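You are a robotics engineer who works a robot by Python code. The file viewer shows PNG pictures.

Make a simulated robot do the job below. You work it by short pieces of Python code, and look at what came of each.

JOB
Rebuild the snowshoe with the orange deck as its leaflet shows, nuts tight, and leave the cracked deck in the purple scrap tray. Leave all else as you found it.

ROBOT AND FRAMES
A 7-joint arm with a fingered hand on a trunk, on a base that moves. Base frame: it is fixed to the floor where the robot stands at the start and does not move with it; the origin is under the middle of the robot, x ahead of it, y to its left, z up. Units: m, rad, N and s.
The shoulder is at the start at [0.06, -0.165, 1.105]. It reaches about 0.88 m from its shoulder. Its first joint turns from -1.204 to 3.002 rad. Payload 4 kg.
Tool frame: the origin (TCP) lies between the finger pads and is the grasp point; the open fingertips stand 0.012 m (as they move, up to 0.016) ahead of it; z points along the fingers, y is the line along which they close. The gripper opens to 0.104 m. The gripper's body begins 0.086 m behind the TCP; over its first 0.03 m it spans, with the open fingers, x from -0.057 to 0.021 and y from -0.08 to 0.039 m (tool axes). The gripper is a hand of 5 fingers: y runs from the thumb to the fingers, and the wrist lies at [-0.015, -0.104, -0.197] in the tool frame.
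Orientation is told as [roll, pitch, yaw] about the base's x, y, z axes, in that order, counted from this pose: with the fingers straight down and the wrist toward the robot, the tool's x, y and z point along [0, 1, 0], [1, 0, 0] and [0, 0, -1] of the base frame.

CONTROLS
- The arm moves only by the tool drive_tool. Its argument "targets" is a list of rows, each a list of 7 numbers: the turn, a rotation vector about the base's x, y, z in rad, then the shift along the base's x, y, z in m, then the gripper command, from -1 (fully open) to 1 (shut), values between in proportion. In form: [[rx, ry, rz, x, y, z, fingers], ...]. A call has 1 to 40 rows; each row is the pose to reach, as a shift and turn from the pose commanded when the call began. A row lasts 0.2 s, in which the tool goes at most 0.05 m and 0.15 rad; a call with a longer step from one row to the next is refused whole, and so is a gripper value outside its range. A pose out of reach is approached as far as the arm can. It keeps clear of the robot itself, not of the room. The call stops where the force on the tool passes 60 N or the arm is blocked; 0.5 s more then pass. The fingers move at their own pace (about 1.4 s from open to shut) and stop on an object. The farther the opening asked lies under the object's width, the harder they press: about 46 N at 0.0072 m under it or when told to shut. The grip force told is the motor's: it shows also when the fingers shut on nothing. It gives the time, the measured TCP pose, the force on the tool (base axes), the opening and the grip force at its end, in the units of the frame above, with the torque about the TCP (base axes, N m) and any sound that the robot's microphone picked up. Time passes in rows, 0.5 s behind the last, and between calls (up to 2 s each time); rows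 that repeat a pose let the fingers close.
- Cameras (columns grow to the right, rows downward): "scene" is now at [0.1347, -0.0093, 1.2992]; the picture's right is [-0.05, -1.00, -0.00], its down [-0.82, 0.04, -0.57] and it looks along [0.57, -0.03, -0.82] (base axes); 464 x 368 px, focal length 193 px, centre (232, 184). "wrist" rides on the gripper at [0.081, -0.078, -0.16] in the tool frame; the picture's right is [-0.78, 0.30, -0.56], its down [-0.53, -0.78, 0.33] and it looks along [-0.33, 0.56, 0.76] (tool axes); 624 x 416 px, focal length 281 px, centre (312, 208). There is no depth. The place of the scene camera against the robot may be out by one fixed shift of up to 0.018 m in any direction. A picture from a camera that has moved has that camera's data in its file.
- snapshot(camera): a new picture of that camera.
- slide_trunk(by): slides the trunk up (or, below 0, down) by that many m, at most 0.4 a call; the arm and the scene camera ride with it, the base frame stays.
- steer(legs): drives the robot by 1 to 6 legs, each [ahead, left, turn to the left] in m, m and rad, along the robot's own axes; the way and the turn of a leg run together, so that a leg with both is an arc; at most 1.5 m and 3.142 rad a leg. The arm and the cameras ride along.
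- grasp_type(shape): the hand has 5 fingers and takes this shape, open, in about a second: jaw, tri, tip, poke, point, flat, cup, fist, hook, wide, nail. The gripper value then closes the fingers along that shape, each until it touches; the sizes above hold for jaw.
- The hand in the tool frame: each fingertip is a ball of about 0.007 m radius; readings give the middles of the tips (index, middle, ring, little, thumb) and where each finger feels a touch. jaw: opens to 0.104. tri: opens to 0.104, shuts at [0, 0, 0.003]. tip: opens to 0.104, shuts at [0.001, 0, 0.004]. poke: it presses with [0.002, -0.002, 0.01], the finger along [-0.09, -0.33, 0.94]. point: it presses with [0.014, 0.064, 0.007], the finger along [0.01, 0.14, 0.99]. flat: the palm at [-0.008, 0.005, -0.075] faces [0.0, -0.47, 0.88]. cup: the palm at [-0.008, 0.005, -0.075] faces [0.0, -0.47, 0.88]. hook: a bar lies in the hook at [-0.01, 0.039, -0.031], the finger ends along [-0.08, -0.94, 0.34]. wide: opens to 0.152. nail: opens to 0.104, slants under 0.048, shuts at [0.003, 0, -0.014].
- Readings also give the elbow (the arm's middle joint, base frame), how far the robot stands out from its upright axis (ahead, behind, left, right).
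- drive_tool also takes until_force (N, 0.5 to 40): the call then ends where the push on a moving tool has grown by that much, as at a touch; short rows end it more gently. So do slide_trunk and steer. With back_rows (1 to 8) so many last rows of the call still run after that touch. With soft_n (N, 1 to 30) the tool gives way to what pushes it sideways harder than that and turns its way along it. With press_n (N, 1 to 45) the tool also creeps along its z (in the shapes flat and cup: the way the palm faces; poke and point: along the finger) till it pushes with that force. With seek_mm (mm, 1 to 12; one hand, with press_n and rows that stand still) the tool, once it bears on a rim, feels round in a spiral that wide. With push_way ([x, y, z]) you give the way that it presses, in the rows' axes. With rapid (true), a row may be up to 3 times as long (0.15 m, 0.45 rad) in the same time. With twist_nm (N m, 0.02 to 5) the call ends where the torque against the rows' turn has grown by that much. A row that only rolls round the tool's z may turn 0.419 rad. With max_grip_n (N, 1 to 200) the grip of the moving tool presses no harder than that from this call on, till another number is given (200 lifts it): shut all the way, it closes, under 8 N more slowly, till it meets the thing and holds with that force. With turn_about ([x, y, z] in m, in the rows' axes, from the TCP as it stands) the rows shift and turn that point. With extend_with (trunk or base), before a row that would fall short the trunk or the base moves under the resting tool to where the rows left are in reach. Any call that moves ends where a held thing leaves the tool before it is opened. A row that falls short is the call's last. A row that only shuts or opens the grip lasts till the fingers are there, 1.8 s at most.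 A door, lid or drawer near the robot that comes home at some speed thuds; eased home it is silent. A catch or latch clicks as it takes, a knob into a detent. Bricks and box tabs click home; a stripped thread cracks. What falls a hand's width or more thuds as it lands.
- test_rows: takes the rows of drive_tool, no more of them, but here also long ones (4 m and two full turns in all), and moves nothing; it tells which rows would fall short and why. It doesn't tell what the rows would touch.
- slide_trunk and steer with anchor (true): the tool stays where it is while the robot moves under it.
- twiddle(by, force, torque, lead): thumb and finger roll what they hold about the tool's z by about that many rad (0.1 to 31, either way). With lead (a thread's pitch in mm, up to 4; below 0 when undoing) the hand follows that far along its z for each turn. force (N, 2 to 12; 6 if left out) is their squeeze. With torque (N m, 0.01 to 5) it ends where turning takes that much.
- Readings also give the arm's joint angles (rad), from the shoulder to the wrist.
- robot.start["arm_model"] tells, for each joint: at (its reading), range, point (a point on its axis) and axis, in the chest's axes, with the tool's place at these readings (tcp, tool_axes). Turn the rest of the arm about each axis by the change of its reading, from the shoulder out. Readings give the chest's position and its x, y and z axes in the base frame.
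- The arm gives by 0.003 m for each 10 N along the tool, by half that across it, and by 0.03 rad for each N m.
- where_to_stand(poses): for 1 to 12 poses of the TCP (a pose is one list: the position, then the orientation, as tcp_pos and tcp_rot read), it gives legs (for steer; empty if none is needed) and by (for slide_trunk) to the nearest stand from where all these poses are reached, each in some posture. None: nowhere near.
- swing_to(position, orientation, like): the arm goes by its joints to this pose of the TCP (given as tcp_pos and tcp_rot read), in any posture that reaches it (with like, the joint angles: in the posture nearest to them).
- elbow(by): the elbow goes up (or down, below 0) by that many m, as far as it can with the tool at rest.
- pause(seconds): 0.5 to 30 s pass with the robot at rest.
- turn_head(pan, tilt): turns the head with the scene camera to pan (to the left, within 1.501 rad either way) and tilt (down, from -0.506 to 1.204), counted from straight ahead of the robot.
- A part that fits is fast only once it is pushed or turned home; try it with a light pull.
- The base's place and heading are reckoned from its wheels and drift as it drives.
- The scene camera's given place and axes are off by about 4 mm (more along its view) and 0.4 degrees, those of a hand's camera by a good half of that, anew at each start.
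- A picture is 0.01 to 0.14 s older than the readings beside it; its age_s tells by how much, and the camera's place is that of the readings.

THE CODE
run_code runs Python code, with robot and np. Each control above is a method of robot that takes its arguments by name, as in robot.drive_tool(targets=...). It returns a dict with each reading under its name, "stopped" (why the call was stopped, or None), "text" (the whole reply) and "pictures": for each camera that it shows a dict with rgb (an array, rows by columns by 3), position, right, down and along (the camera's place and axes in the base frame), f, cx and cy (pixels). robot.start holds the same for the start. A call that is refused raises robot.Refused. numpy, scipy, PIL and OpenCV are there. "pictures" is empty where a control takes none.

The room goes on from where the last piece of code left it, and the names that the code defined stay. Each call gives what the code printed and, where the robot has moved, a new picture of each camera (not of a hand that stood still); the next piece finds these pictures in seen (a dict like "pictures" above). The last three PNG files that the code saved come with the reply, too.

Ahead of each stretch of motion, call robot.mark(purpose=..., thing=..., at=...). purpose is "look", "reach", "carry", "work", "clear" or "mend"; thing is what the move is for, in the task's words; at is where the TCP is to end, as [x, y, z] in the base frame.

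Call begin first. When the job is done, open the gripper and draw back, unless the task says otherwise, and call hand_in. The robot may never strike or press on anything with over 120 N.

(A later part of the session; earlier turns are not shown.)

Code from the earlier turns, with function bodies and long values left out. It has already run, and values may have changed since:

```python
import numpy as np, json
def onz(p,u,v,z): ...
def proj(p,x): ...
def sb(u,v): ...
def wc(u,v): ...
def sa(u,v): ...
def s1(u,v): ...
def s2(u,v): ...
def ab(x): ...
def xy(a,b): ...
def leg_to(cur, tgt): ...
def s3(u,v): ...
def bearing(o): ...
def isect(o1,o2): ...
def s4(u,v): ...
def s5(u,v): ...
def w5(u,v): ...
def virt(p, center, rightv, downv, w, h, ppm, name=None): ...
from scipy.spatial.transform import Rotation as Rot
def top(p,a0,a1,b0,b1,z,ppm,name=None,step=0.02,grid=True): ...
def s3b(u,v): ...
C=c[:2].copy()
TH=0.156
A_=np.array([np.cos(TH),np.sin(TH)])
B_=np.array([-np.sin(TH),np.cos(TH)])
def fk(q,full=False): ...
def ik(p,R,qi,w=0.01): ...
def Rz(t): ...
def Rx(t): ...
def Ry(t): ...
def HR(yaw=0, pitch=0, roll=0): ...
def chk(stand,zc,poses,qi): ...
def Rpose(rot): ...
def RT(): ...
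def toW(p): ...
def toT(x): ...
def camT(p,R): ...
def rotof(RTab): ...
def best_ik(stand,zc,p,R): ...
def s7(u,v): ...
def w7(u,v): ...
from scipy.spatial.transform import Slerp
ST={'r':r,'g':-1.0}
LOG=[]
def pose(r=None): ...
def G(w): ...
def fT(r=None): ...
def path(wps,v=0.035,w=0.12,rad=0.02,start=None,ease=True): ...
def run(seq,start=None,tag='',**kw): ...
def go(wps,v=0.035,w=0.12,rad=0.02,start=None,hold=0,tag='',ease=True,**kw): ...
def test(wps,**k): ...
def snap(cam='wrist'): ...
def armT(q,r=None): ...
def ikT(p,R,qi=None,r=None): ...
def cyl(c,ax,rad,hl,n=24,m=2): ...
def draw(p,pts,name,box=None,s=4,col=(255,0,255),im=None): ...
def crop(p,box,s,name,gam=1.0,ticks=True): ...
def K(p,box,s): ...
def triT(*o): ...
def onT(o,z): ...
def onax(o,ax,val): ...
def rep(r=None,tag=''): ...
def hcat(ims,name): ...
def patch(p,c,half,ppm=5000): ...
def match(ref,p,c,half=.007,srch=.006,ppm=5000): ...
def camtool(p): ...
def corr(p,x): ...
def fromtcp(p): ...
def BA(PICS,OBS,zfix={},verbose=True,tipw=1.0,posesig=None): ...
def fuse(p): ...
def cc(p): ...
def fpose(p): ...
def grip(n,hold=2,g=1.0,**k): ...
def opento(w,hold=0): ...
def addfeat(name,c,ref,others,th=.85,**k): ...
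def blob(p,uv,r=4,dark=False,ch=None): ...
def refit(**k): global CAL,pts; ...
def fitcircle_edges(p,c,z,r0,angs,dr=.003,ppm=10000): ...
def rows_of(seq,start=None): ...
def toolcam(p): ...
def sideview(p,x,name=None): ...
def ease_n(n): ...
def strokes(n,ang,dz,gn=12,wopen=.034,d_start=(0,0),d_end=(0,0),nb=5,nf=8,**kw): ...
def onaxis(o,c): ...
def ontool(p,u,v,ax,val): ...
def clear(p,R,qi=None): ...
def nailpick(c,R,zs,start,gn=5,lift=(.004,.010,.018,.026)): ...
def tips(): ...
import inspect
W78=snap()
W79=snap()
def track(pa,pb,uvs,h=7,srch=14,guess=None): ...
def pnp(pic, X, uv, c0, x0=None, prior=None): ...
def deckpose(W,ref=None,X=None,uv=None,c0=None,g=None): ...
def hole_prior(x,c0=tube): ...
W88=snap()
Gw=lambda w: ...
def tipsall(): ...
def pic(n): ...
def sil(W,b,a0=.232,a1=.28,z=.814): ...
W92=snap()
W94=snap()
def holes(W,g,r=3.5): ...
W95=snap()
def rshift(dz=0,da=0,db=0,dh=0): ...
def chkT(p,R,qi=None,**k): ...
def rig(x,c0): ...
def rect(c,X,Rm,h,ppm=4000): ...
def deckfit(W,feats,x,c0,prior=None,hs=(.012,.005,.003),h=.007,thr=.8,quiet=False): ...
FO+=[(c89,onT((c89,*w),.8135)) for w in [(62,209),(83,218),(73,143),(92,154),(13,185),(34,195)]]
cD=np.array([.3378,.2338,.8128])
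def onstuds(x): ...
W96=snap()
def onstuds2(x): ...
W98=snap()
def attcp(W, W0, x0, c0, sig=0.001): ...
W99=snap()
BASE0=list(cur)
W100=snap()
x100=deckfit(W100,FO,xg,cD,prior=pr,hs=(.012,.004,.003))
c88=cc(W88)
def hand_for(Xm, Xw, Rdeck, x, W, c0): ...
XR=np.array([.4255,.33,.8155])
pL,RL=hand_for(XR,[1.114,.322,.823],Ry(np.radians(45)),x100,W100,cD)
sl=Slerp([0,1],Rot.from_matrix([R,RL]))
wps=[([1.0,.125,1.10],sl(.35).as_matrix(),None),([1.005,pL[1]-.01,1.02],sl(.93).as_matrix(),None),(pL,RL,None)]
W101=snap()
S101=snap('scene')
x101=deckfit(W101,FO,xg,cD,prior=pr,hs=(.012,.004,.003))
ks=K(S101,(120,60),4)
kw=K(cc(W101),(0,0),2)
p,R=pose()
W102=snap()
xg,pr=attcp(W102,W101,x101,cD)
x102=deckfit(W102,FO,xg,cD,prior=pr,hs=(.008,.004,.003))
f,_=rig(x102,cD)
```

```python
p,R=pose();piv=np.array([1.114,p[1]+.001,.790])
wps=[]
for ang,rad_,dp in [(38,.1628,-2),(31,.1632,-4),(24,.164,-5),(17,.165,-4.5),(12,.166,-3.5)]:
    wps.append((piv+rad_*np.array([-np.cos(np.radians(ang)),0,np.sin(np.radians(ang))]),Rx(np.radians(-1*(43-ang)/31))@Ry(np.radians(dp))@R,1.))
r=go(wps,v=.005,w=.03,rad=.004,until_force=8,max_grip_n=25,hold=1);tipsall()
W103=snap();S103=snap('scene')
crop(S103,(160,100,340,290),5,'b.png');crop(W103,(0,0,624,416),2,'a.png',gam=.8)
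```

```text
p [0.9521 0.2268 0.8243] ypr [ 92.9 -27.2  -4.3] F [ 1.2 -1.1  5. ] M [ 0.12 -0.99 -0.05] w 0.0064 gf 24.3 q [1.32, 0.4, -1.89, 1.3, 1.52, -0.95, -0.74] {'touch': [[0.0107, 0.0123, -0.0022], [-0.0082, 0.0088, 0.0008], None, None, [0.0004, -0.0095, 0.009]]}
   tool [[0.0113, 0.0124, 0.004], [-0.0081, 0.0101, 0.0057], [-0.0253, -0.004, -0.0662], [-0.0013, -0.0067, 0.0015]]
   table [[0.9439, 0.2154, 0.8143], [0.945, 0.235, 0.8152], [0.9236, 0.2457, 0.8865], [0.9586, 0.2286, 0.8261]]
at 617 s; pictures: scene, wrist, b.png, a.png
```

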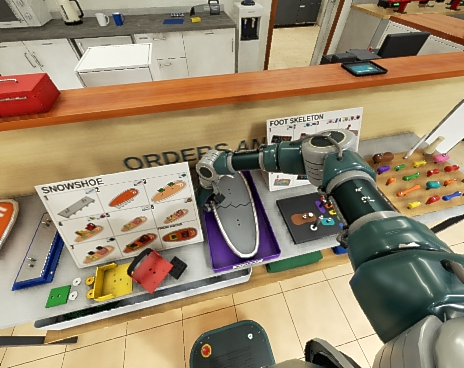

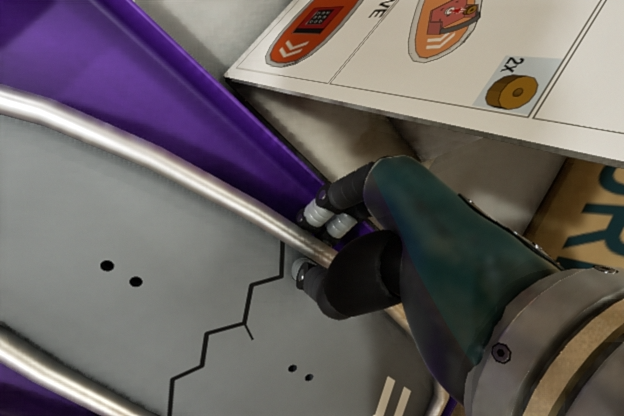

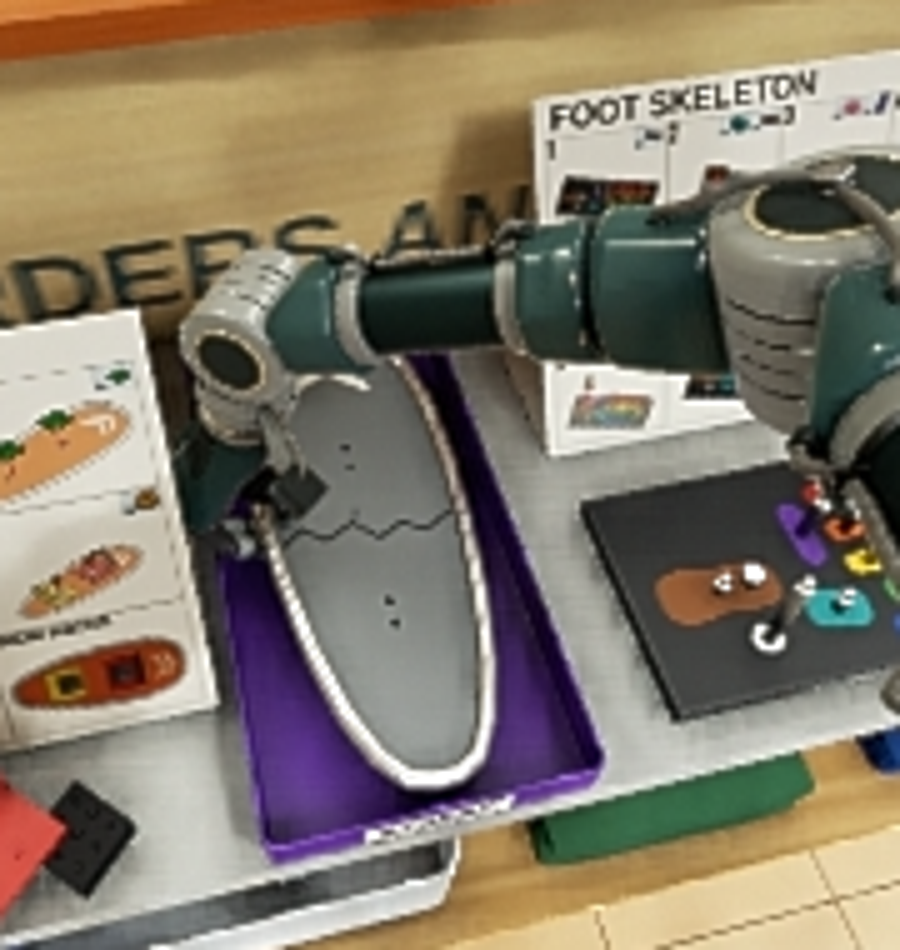

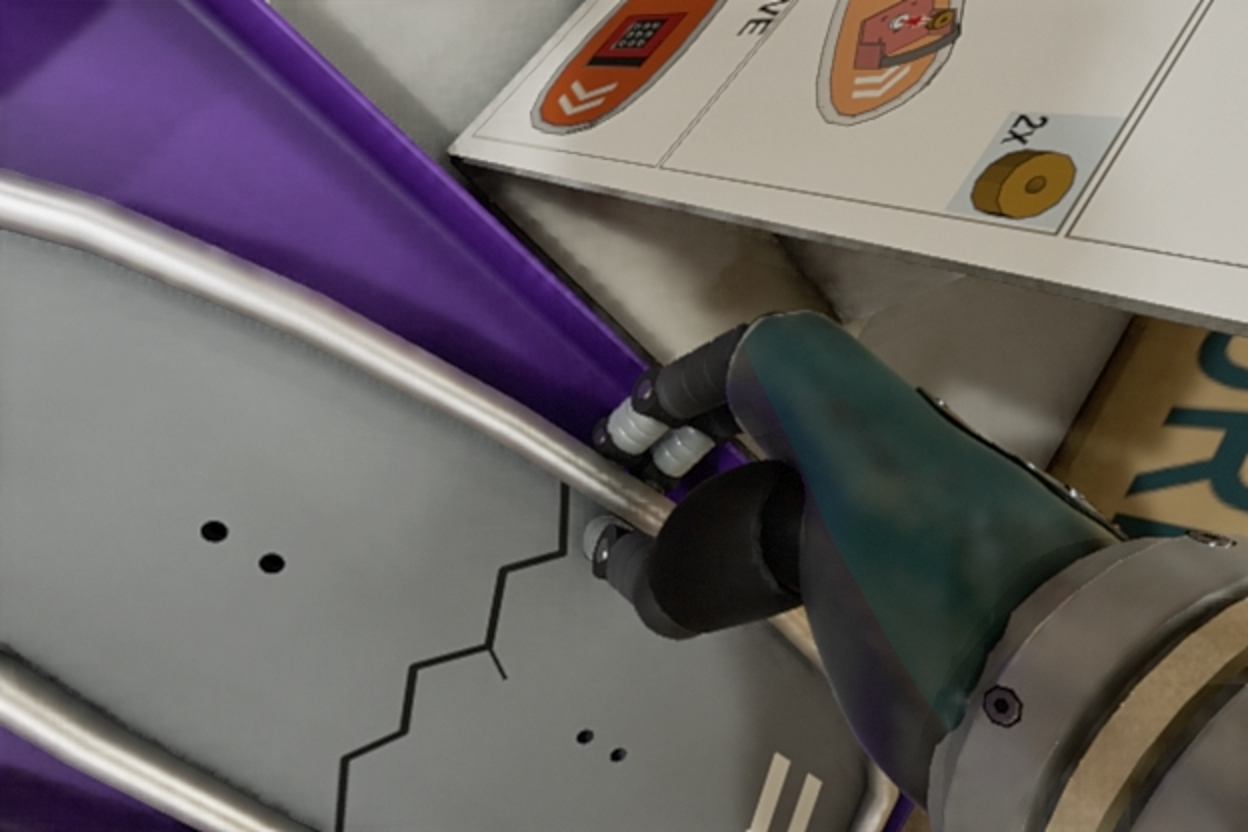

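```python
p,R=pose()
robot.mark(purpose='clear',thing='cracked deck',at=toW([.98,.15,1.0]).tolist())
opento(.014,1)
R2=HR(93,-8,-2)
r=go([(p+[0,0,-.004],Slerp([0,1],Rot.from_matrix([R,R2]))(.55).as_matrix(),G(.022)),(p+[0,0,-.007],R2,G(.034))],v=.003,w=.04,rad=.002,until_force=6,hold=2);tipsall()
W104=snap();S104=snap('scene')
crop(S104,(160,100,340,290),5,'b.png');crop(W104,(0,0,624,416),2,'a.png',gam=.8)
```

```text
open p [0.9525 0.228  0.8251] ypr [ 92.8 -28.6  -4.5] F [ 1.   0.1 -0.3] M [-0.01  0.    0.02] w 0.0162 gf 0.1 q [1.33, 0.39, -1.89, 1.29, 1.5, -0.96, -0.71] {'mean force': [0.1, -0.07, -0.16], 'touch': [[0.0122, 0.0108, -0.0027], [-0.009, 0.0097, -0.0001], None, None, None], 'out of reach, approached as far as the arm can': "row 1 (row 1: the arm can't take that pose from this posture; short by 0.0 m and 0.052 rad)"}
 p [0.9518 0.2265 0.816 ] ypr [92.9 -8.1 -1.8] F [0.  0.8 0.5] M [-0.01  0.    0.01] w 0.0358 gf 0.1 q [1.17, 0.54, -1.67, 1.25, 1.79, -0.86, -1.1] {'mean force': [0.84, 0.22, 0.3]}
   tool [[0.008, 0.025, 0.0024], [-0.0088, 0.0249, 0.0041], [-0.0247, -0.0077, -0.0562], [-0.0013, -0.0241, 0.003]]
   table [[0.9279, 0.2173, 0.8099], [0.9273, 0.2342, 0.8087], [0.9503, 0.2494, 0.8735], [0.976, 0.2291, 0.8165]]
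at 622 s; pictures: scene, wrist, b.png, a.png
```

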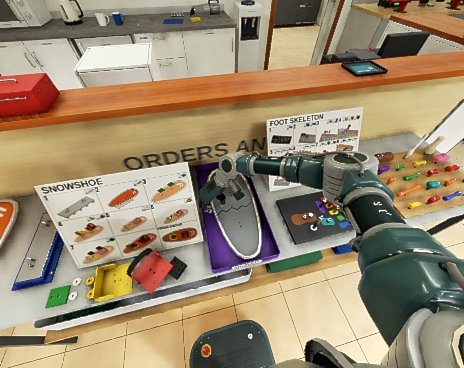

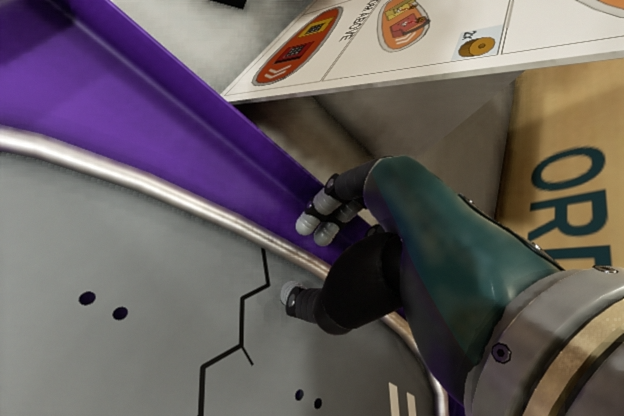

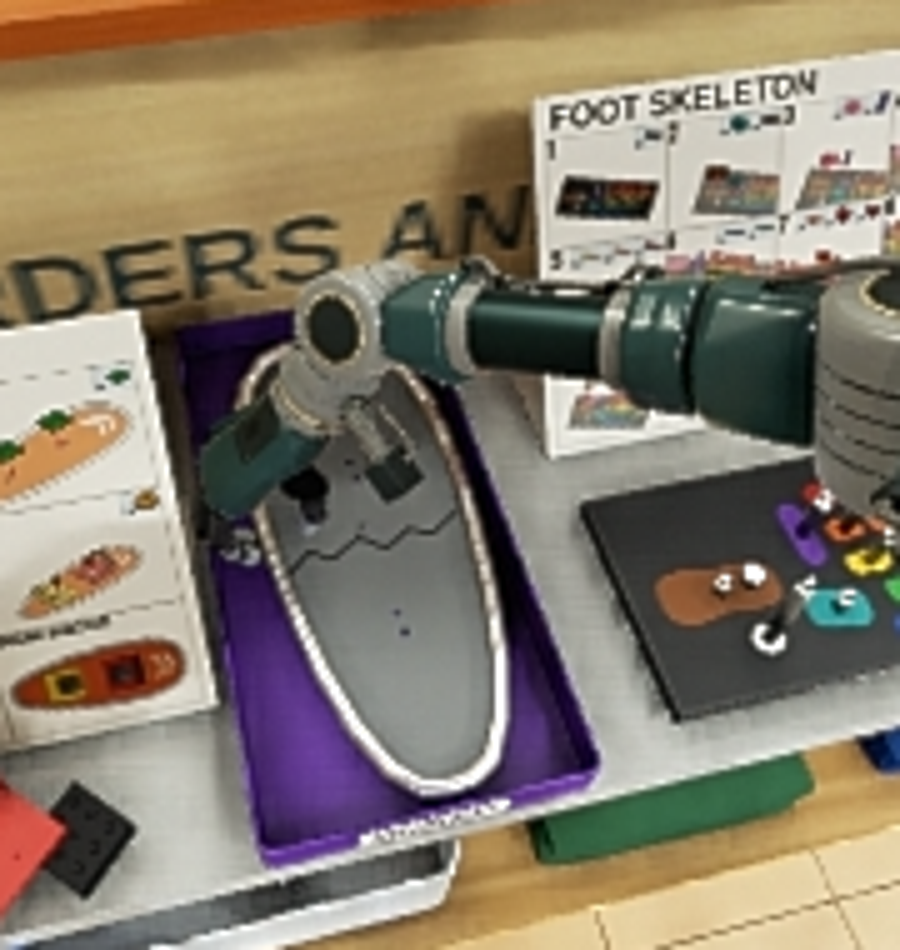

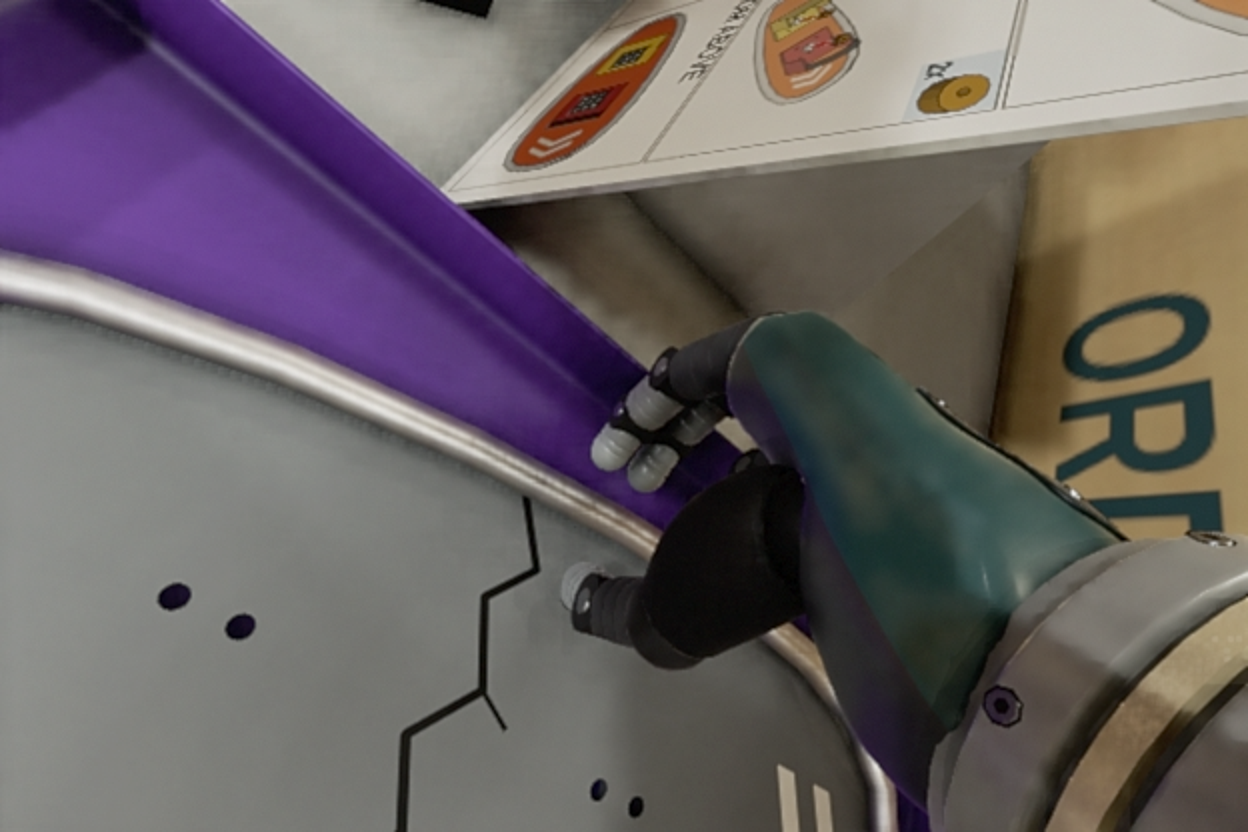

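```python
wps=[([.962,.225,.875],HR(93,-8,0),None),([.985,.17,.96],HR(94,-12,0),None),([.965,.07,1.0],HR(94.7,-35,0),G(.034))]
test(wps,v=.035,w=.1)
r=go(wps,v=.035,w=.1,rad=.03)
S105=snap('scene');crop(S105,(160,100,340,290),5,'b.png')
robot.mark(purpose='reach',thing='orange deck',at=toW([.033,.262,.805]).tolist())
cur=ST['r']['robot x, y, heading'];tg_=np.array(BASE0[:2])-0.20*A_
leg=leg_to(cur,[tg_[0],tg_[1],BASE0[2]]);print(leg,ST['r']['stands out'])
r=robot.steer(legs=[leg]);ST['r']=r;rep();print(r['robot x, y, heading'])
W106=snap();S106=snap('scene')
crop(W106,(0,0,624,416),2,'a.png',gam=.8);crop(S106,(0,0,464,368),2.6,'c.png')
```

```text
every row is in reach
fingertips at the last pose, as now bent (base frame): [[1.327, -0.149, 0.983], [1.324, -0.133, 0.982], [1.312, -0.119, 1.05], [1.307, -0.109, 1.056], [1.364, -0.131, 1.011]]
 p [0.9629 0.0692 1.0009] ypr [ 94.8 -34.9  -0.3] F [ 0.1 -0.   0. ] M [ 0.04 -0.01 -0.01] w 0.0357 gf 0.1 q [1.67, 0.61, -1.83, 2.08, 1.54, -1.32, -0.19] {}
[0.0013064438261380824, 0.8994228346093612, 0.0] [0.45, 0.24, 0.24, 0.417]
 p [0.0616 0.0591 1.0018] ypr [ 95.6 -35.   -0.2] F [ 0.1 -0.   0. ] M [-0.02 -0.01  0.  ] w 0.0357 gf 0.1 q [1.67, 0.62, -1.83, 2.08, 1.54, -1.32, -0.2] {}
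[0.453, -0.6864, 1.745]
at 629 s; pictures: scene, wrist, b.png, a.png, c.png
```

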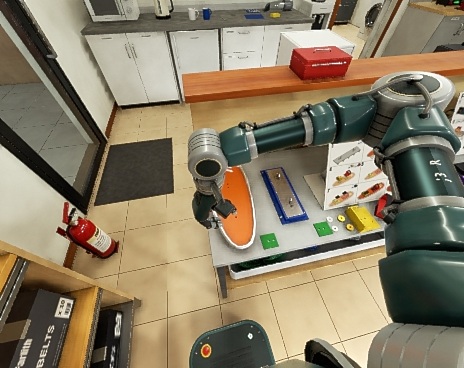

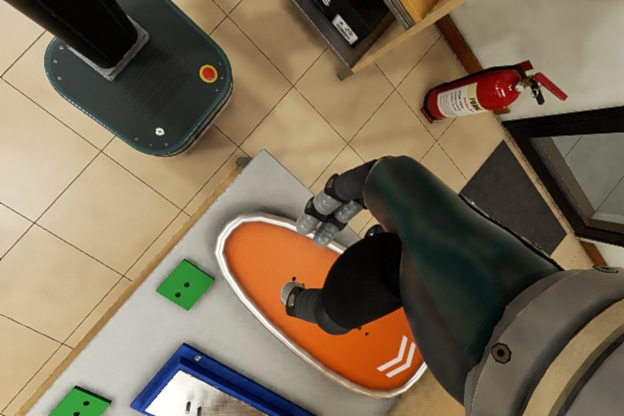

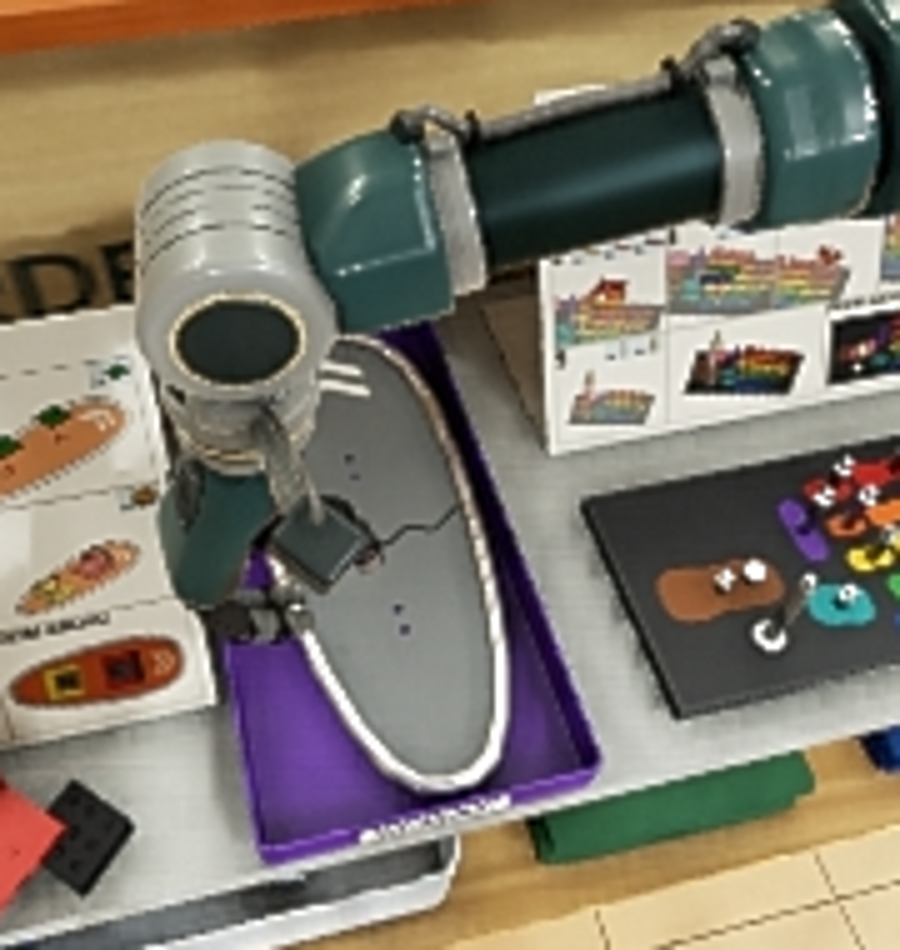

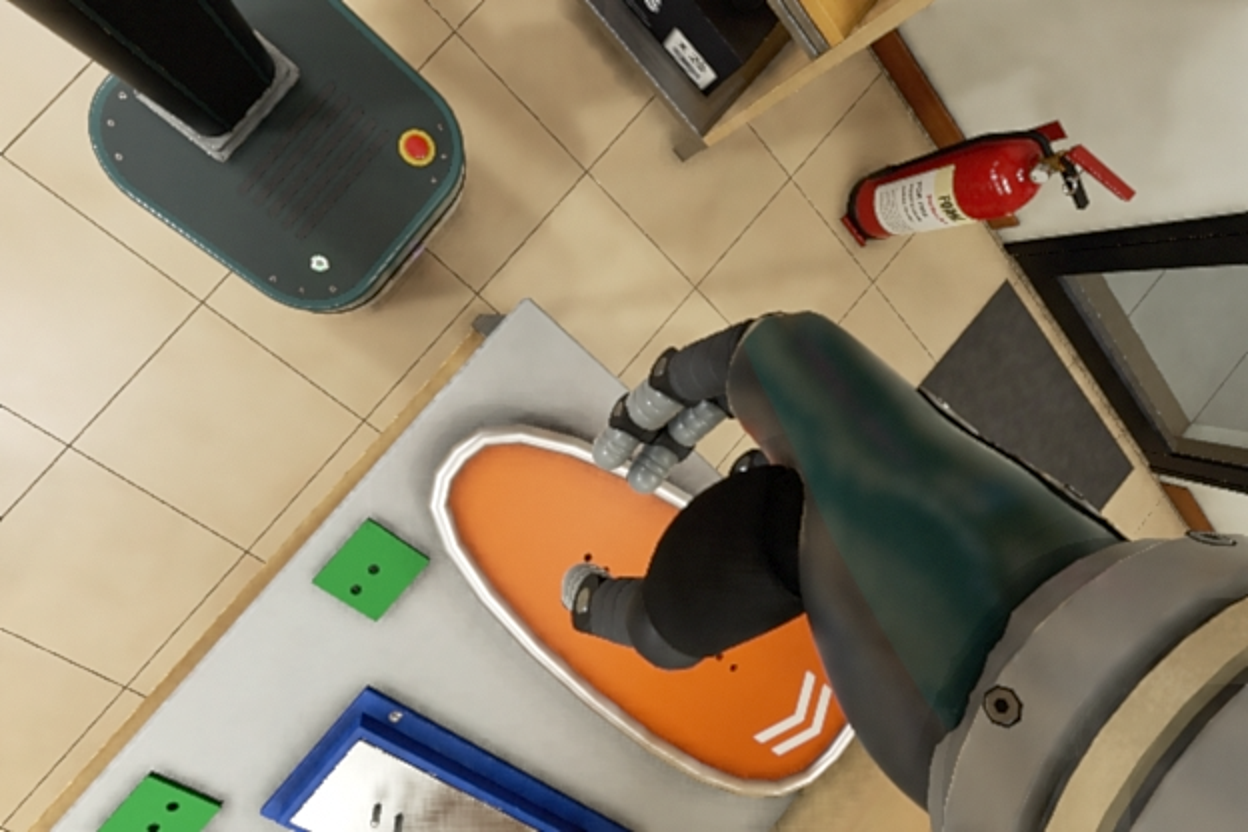

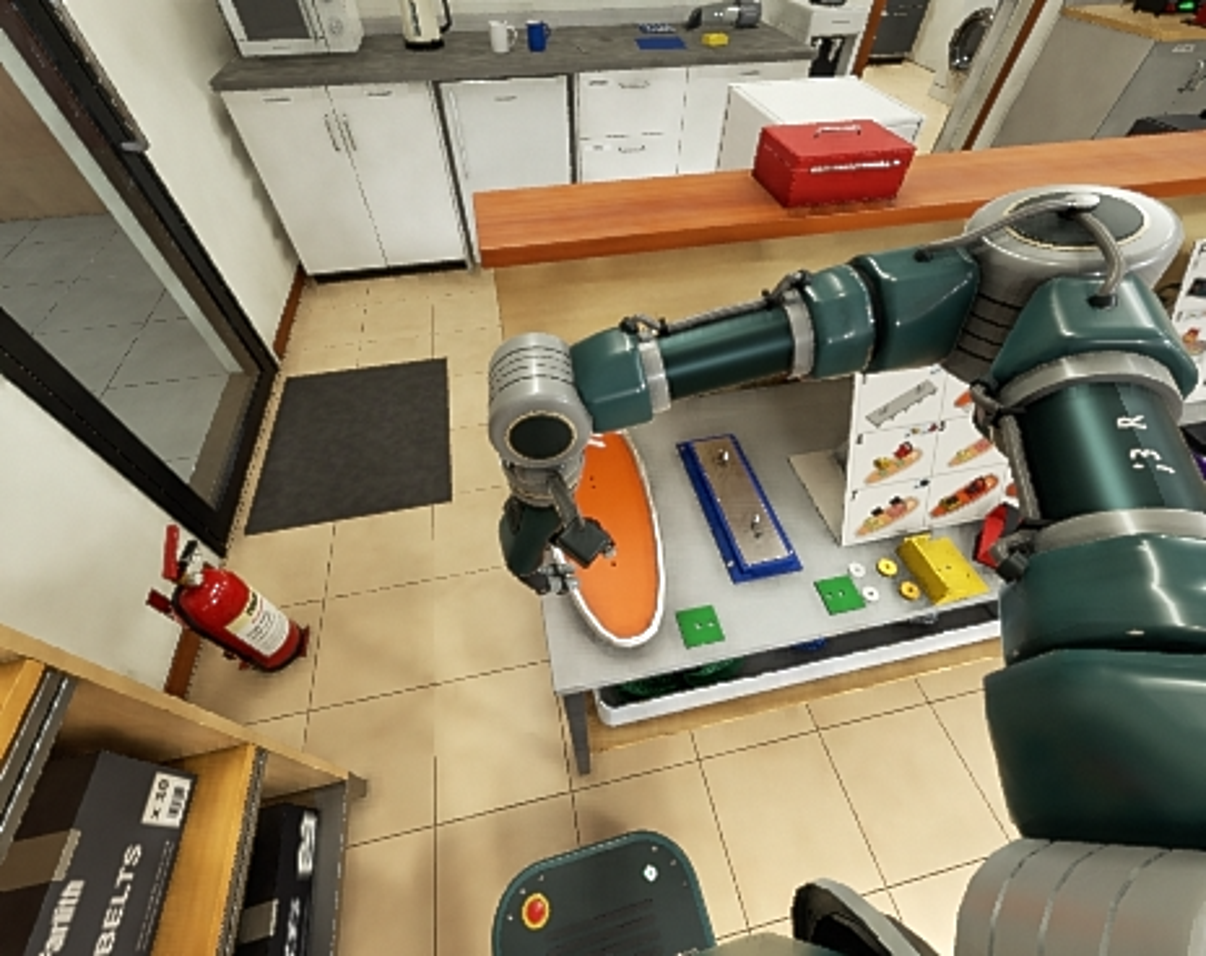

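```python
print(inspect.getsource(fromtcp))
def hp(W,uv,z,r=3): return onT((cc(W),*blob(W,uv,r,dark=True)),z)
ZS=.7858
LM={}
LM['spH_stud']=hp(W92,(88.5,23.5),ZS,8);LM['spH_pin']=hp(W92,(68.5,44),ZS,8)
print(hp(W79,(93,22),ZS,8),hp(W79,(72.5,39.5),ZS,8),hp(W99,(281,68.5),ZS),hp(W99,(274,77.5),ZS))
LM['spT_pin']=hp(W78,(252.5,264),ZS,6);LM['spT_stud']=hp(W78,(271,273.5),ZS,6)
print(hp(W99,(207.5,160.5),ZS),hp(W99,(202,168),ZS))
for n,uv in [('o_hp',(333,10)),('o_hs',(350.5,31)),('o_ts',(455.5,156.5)),('o_tp',(467.5,170.5))]: LM[n]=hp(W94,uv,.8046,6)
print([hp(W99,w,.8046).tolist() for w in [(373.5,72.5),(380,80.5),(424,134.5),(429,141)]])
print([hp(W98,w,.8046,6).tolist() for w in [(493.5,131.5),(503,147)]],[hp(W96,w,.8046,6).tolist() for w in [(517.5,149),(529.5,166.5)]])
for k_,v_ in LM.items(): print(k_,v_)
NEW={'spH_stud':hp(W106,(186.5,285),ZS),'spH_pin':hp(W106,(178,295),ZS),'spT_pin':hp(W106,(86.5,403),ZS),'spT_stud':hp(W106,(77,413),ZS),'o_hp':hp(W106,(294,278.5),.8046,2.5),'o_tp':hp(W106,(367,334),.8046,2.5)}
for k_,v_ in NEW.items(): print(k_,v_,(v_-LM[k_]).round(4))
```

```text
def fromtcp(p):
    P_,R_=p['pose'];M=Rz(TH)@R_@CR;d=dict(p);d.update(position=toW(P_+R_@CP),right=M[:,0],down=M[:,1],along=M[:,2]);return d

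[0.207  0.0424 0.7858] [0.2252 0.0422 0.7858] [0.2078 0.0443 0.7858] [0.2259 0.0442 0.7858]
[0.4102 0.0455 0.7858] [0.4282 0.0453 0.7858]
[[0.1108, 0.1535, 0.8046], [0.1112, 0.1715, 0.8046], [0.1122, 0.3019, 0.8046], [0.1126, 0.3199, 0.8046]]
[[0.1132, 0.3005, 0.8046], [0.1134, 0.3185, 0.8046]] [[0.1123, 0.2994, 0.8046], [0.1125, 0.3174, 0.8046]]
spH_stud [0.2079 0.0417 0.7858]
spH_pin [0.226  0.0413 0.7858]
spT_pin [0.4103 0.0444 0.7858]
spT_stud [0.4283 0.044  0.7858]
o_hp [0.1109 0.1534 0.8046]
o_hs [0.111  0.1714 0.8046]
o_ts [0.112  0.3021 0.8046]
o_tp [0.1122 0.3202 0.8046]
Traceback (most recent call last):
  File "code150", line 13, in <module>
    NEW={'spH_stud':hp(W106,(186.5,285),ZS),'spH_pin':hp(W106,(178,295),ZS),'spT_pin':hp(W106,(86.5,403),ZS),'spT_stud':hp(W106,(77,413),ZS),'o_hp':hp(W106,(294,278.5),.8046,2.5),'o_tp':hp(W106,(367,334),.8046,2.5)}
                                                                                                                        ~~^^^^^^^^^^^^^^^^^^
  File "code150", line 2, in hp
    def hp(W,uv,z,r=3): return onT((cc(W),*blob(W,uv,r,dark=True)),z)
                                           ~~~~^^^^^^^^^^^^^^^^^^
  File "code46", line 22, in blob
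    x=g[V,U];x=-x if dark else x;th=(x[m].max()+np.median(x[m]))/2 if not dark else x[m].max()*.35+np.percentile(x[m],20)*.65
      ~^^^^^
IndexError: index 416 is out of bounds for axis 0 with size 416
at 629 s; pictures: none, as the robot has not moved
```

```python
LM['spH_stud']=np.array([.2075,.0425,ZS]);LM['spH_pin']=np.array([.2256,.0422,ZS])
NEW={'spH_stud':hp(W106,(186.5,285),ZS),'spH_pin':hp(W106,(178,295),ZS),'spT_pin':hp(W106,(86.5,403),ZS),'o_hp':hp(W106,(294,278.5),.8046,2.5),'o_tp':hp(W106,(367,334),.8046,2.5)}
for k_,v_ in NEW.items(): print(k_,v_,(v_-LM[k_]).round(4))
def fit2d(old,new):
    old=np.array(old)[:,:2];new=np.array(new)[:,:2];mo,mn=old.mean(0),new.mean(0);H_=(old-mo).T@(new-mn);th=np.arctan2(H_[0,1]-H_[1,0],H_[0,0]+H_[1,1])
    R2=Rz(th)[:2,:2];t_=mn-R2@mo;print('turn',round(th,4),'shift',t_.round(4),'res',(old@R2.T+t_-new).round(4).tolist());return th,t_
FRAMES=[]
def reframe(th,t_,keep):
    """table coords as now read = R(th) true + t. Move C,TH; carry the older pictures along (all but those in keep)."""
    global C,TH,A_,B_
    Cn=np.array(xy(*t_));THn=TH+th;Mr=Rz(th);done={id(k) for k in keep}
    def mv(d):
        if id(d) in done or 'position' not in d: return
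        done.add(id(d));d['position']=Mr@(np.array(d['position'])-np.r_[C,0])+np.r_[Cn,0]
        for k in ('right','down','along'): d[k]=Mr@np.array(d[k])
    for _,d in LOG: mv(d)
    for v in list(globals().values()):
        if isinstance(v,dict) and 'rgb' in v: mv(v)
    for v in (FO,)+((FN,) if 'FN' in globals() else ()):
        for ref,_ in v: mv(ref)
    FRAMES.append((np.array(C),TH));C=Cn;TH=THn;A_=np.array([np.cos(TH),np.sin(TH)]);B_=np.array([-np.sin(TH),np.cos(TH)])
    for k in keep: k['pose']=pose(k['r'])
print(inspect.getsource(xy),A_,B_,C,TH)
th,t_=fit2d([LM[k] for k in NEW],[NEW[k] for k in NEW])
```

```text
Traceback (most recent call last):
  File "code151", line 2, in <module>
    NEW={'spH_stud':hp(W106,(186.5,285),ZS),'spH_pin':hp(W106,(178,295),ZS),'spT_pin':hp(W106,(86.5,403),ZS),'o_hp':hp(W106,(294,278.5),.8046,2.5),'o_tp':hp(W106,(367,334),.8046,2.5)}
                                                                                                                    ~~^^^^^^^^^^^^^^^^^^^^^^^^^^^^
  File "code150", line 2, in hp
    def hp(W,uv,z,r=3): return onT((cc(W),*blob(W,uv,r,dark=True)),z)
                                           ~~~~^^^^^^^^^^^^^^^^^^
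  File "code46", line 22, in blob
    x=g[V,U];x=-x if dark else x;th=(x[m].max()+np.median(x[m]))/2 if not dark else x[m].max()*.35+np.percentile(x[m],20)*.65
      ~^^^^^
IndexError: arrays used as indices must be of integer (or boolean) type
at 629 s; pictures: none, as the robot has not moved
```

```python
NEW={'spH_stud':hp(W106,(186.5,285),ZS),'spH_pin':hp(W106,(178,295),ZS),'spT_pin':hp(W106,(86.5,403),ZS),'o_hp':hp(W106,(294,278.5),.8046,3),'o_tp':hp(W106,(367,334),.8046,3)}
for k_,v_ in NEW.items(): print(k_,v_,(v_-LM[k_]).round(4))
def fit2d(old,new):
    old=np.array(old)[:,:2];new=np.array(new)[:,:2];mo,mn=old.mean(0),new.mean(0);H_=(old-mo).T@(new-mn);th=np.arctan2(H_[0,1]-H_[1,0],H_[0,0]+H_[1,1])
    R2=Rz(th)[:2,:2];t_=mn-R2@mo;print('turn',round(th,4),'shift',t_.round(4),'res',(old@R2.T+t_-new).round(4).tolist());return th,t_
FRAMES=[]
def reframe(th,t_,keep):
    """table coords as now read = R(th) true + t. Move C,TH; carry the older pictures along (all but those in keep)."""
    global C,TH,A_,B_
    Cn=np.array(xy(*t_));THn=TH+th;Mr=Rz(th);done={id(k) for k in keep}
    def mv(d):
        if id(d) in done or 'position' not in d: return
        done.add(id(d));d['position']=Mr@(np.array(d['position'])-np.r_[C,0])+np.r_[Cn,0]
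        for k in ('right','down','along'): d[k]=Mr@np.array(d[k])
    for _,d in LOG: mv(d)
    for v in list(globals().values()):
        if isinstance(v,dict) and 'rgb' in v: mv(v)
    for v in (FO,)+((FN,) if 'FN' in globals() else ()):
        for ref,_ in v: mv(ref)
    FRAMES.append((np.array(C),TH));C=Cn;TH=THn;A_=np.array([np.cos(TH),np.sin(TH)]);B_=np.array([-np.sin(TH),np.cos(TH)])
    for k in keep: k['pose']=pose(k['r'])
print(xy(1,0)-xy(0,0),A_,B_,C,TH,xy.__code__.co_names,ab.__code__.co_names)
th,t_=fit2d([LM[k] for k in NEW],[NEW[k] for k in NEW])
```

```text
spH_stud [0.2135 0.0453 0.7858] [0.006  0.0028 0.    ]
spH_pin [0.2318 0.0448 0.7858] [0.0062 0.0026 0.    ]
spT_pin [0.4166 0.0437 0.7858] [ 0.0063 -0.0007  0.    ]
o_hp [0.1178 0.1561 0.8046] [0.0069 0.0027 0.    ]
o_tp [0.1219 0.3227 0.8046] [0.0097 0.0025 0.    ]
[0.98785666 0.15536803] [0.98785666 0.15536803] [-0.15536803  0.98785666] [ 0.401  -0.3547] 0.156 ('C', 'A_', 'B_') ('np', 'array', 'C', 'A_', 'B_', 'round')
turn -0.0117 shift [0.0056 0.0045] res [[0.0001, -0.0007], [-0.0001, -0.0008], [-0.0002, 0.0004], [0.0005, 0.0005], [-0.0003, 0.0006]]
at 629 s; pictures: none, as the robot has not moved
```

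```python
reframe(th,t_,[W106,S106])
print({k:(hp(W106,uv,z)-LM[k]).round(4).tolist() for k,uv,z in [('spH_stud',(186.5,285),ZS),('o_tp',(367,334),.8046)]},hp(W94,(333,10),.8046,6))
rep();print(toT(ST['r']['chest position']))
Ro=HR(94.85,-40,0);tgO=np.array([.0315,.254,.806]);pre=tgO-Ro@np.array([0,0,.024])
qi=None
for p_,R_ in [(pre,Ro),(tgO,Ro),([.037,.254,.83],HR(94.85,-66,0)),([.037,.254,.87],HR(94.85,-66,0)),([.263,.252,.87],HR(94.7,-66,0)),([.263,.252,.825],HR(94.7,-66,0))]:
    c_=chkT(p_,R_,qi);qi=c_['q'];print(c_)
wps=[(pre+[-.005,-.02,.05],Ro,G(.024)),(pre+[0,0,.008],Ro,G(.023)),(pre,Ro,G(.023))]
test(wps+[(tgO,Ro,None),([.037,.254,.83],HR(94.85,-66,0),None)],v=.035,w=.1)
```

```text
{'spH_stud': [-0.0001, 0.0007, 0.0], 'o_tp': [0.0004, -0.0007, 0.0]} [0.1109 0.1535 0.8046]
 p [0.0554 0.0553 1.0018] ypr [ 96.3 -35.   -0.2] F [ 0.1 -0.   0. ] M [-0.02 -0.01  0.  ] w 0.0357 gf 0.1 q [1.67, 0.62, -1.83, 2.08, 1.54, -1.32, -0.2] {}
[-2.81372196e-04 -3.37261661e-01  1.27070000e+00]
{'err': 0.0, 'q': [1.3, 0.11, -1.87, 0.87, 1.53, -1.18, -0.81], 'elbow': [0.17, 0.052, 1.175], 'wrist': [-0.032, 0.264, 1.043]}
{'err': 0.0, 'q': [1.27, 0.13, -1.88, 0.84, 1.52, -1.15, -0.85], 'elbow': [0.174, 0.049, 1.165], 'wrist': [-0.016, 0.265, 1.024]}
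{'err': 0.0, 'q': [1.24, -0.17, -2.06, 0.51, 1.39, -1.41, -0.79], 'elbow': [0.075, 0.034, 1.154], 'wrist': [-0.101, 0.257, 1.006]}
{'err': 0.0, 'q': [1.34, -0.1, -2.04, 0.7, 1.41, -1.47, -0.72], 'elbow': [0.099, 0.05, 1.185], 'wrist': [-0.101, 0.257, 1.046]}
{'err': 0.0, 'q': [1.45, 0.45, -2.12, 1.14, 1.32, -1.31, -0.77], 'elbow': [0.282, 0.039, 1.223], 'wrist': [0.125, 0.256, 1.046]}
{'err': 0.0, 'q': [1.35, 0.39, -2.13, 1.02, 1.3, -1.24, -0.79], 'elbow': [0.264, 0.039, 1.192], 'wrist': [0.125, 0.256, 1.001]}
every row is in reach
fingertips at the last pose, as now bent (base frame): [[0.402, -0.102, 0.806], [0.399, -0.085, 0.806], [0.355, -0.079, 0.859], [0.347, -0.069, 0.863], [0.419, -0.088, 0.85]]
at 629 s; pictures: scene, wrist
```

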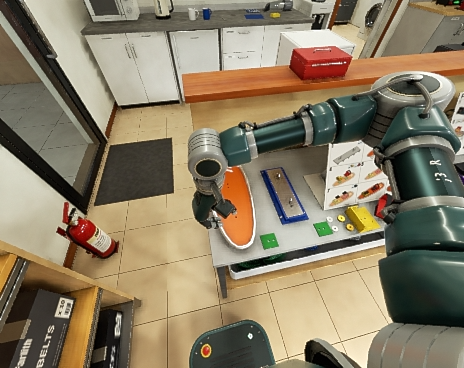

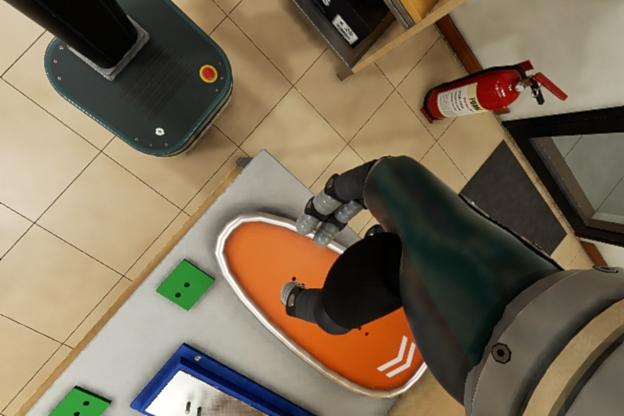

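```python
r=go(wps,v=.035,w=.1,rad=.02,hold=1)
W107=snap();print(fpose(W107)[0],pre);tipsall()
crop(W107,(0,0,624,416),2,'a.png',gam=.8)
top(cc(W107),-.02,.14,.12,.34,.8085,4500,'t.png',step=.01)
print([hp(W107,proj(cc(W107),toW(LM[k])),.8046,5).tolist() for k in ('o_hp','o_hs','o_ts','o_tp')])
```

```text
p [0.0155 0.2519 0.8242] ypr [ 94.8 -39.7   0. ] F [ 0.7 -0.9  0.9] M [ 0.02  0.01 -0.01] w 0.0223 gf 0.1 q [1.31, 0.11, -1.88, 0.89, 1.53, -1.18, -0.79] {}
[0.01624315 0.25247926 0.82479174] [0.01612833 0.2526957  0.82438507]
   tool [[0.0095, 0.0177, 0.0036], [-0.0086, 0.0194, 0.0043], [-0.0254, -0.0072, -0.0551], [-0.0004, -0.0186, 0.0031]]
   table [[0.005, 0.2415, 0.8101], [0.0027, 0.2594, 0.8085], [-0.0161, 0.2747, 0.8712], [0.0317, 0.2536, 0.8337]]
[[0.1101, 0.1524, 0.8046], [0.1107, 0.1704, 0.8046], [0.1128, 0.3007, 0.8046], [0.113, 0.3189, 0.8046]]
at 632 s; pictures: scene, wrist, a.png, t.png
```

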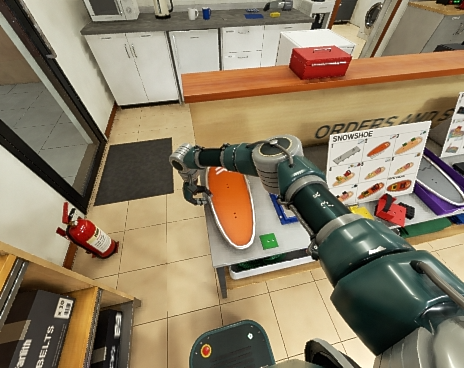

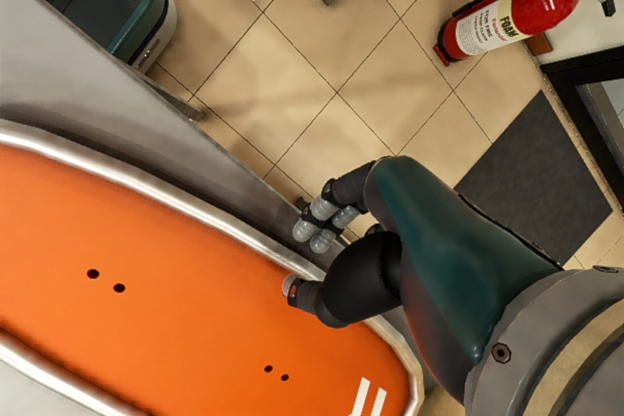

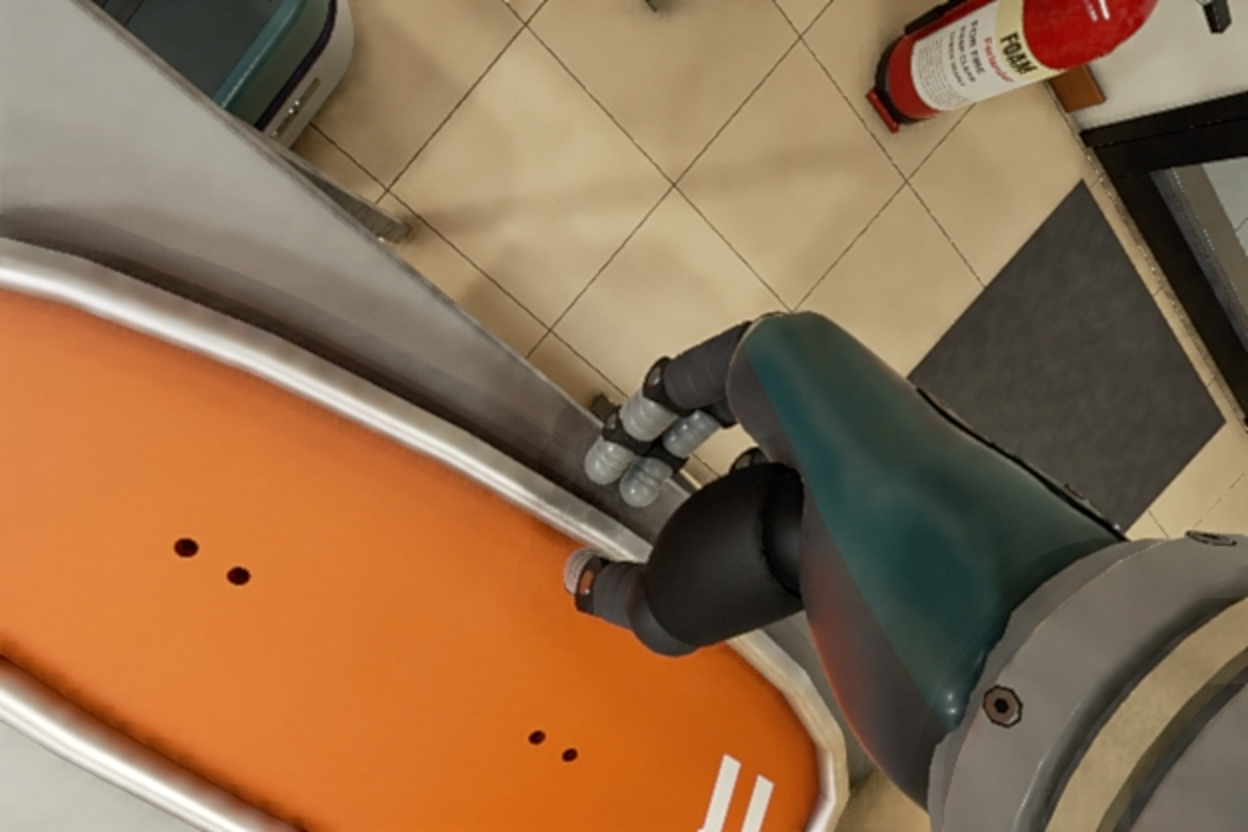

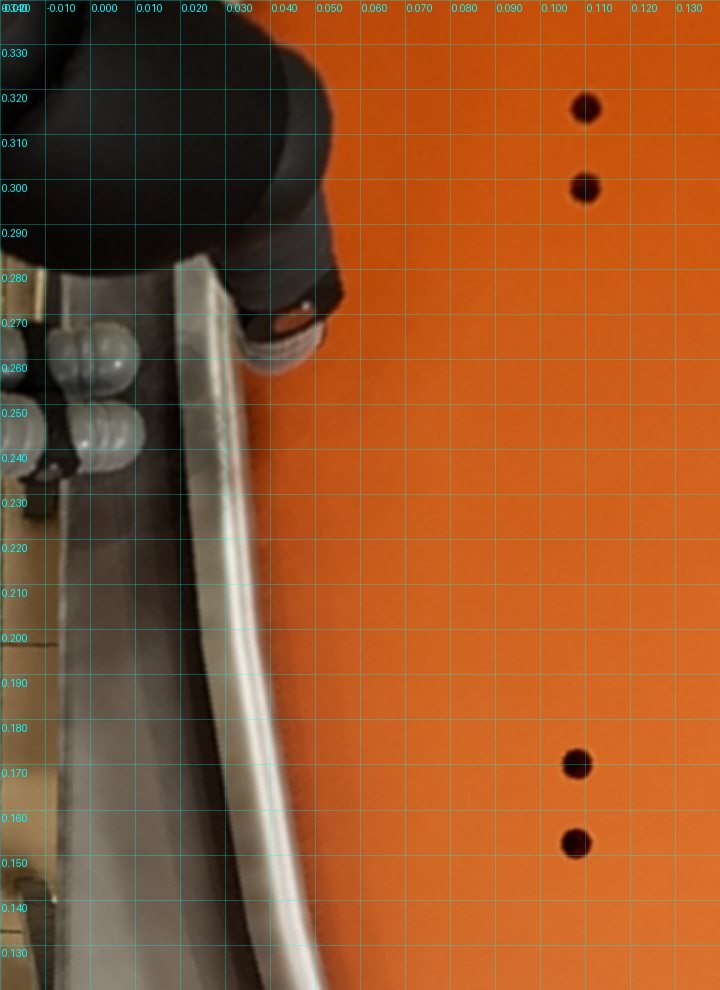

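```python
p,R=pose()
r=go([(p+[.0150,.0012,-.0186],R,None)],v=.004,rad=.001,until_force=3,hold=1);tipsall()
W108=snap();print(fpose(W108)[0])
ok=not r['stopped'] and 'touch' not in r or r.get('touch') is None
if ok:
    grip(45,hold=3);tipsall();W109=snap();print(fpose(W109)[0])
    hcat([crop(W,(260,150,400,320),4,None,gam=.7) for W in (W95,W108,W109)],'a.png')
```

```text
p [0.0318 0.2533 0.8056] ypr [ 94.8 -39.7  -0.1] F [-0.7 -0.5 -0.4] M [-0.01  0.01 -0.01] w 0.0219 gf 0.1 q [1.27, 0.12, -1.88, 0.85, 1.52, -1.15, -0.83] {}
   tool [[0.0095, 0.0177, 0.0036], [-0.0086, 0.0194, 0.0043], [-0.0254, -0.0072, -0.0551], [-0.0004, -0.0186, 0.0031]]
   table [[0.0213, 0.2429, 0.7915], [0.0189, 0.2608, 0.7899], [0.0001, 0.2761, 0.8526], [0.048, 0.255, 0.8151]]
[0.03238808 0.25418505 0.80537848]
grip p [0.0332 0.2539 0.8064] ypr [ 94.4 -40.6  -0.3] F [1.5 0.7 1.9] M [ 0.14 -0.42 -0.02] w 0.0029 gf 44.9 q [1.28, 0.12, -1.89, 0.85, 1.51, -1.16, -0.82] {'mean force': [0.52, -0.33, 1.41], 'touch': [[0.0089, 0.0083, -0.0003], [-0.0091, 0.0072, 0.0005], None, None, [-0.0024, -0.0053, 0.0051]]}
   tool [[0.0089, 0.0103, 0.0039], [-0.0086, 0.0096, 0.0038], [-0.0251, -0.0075, -0.0628], [0.0003, -0.0086, 0.0015]]
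   table [[0.0286, 0.2446, 0.7967], [0.0277, 0.2621, 0.7973], [-0.0039, 0.2758, 0.8591], [0.0407, 0.2542, 0.8109]]
[0.03290512 0.25412204 0.80672446]
at 636 s; pictures: scene, wrist, a.png
```

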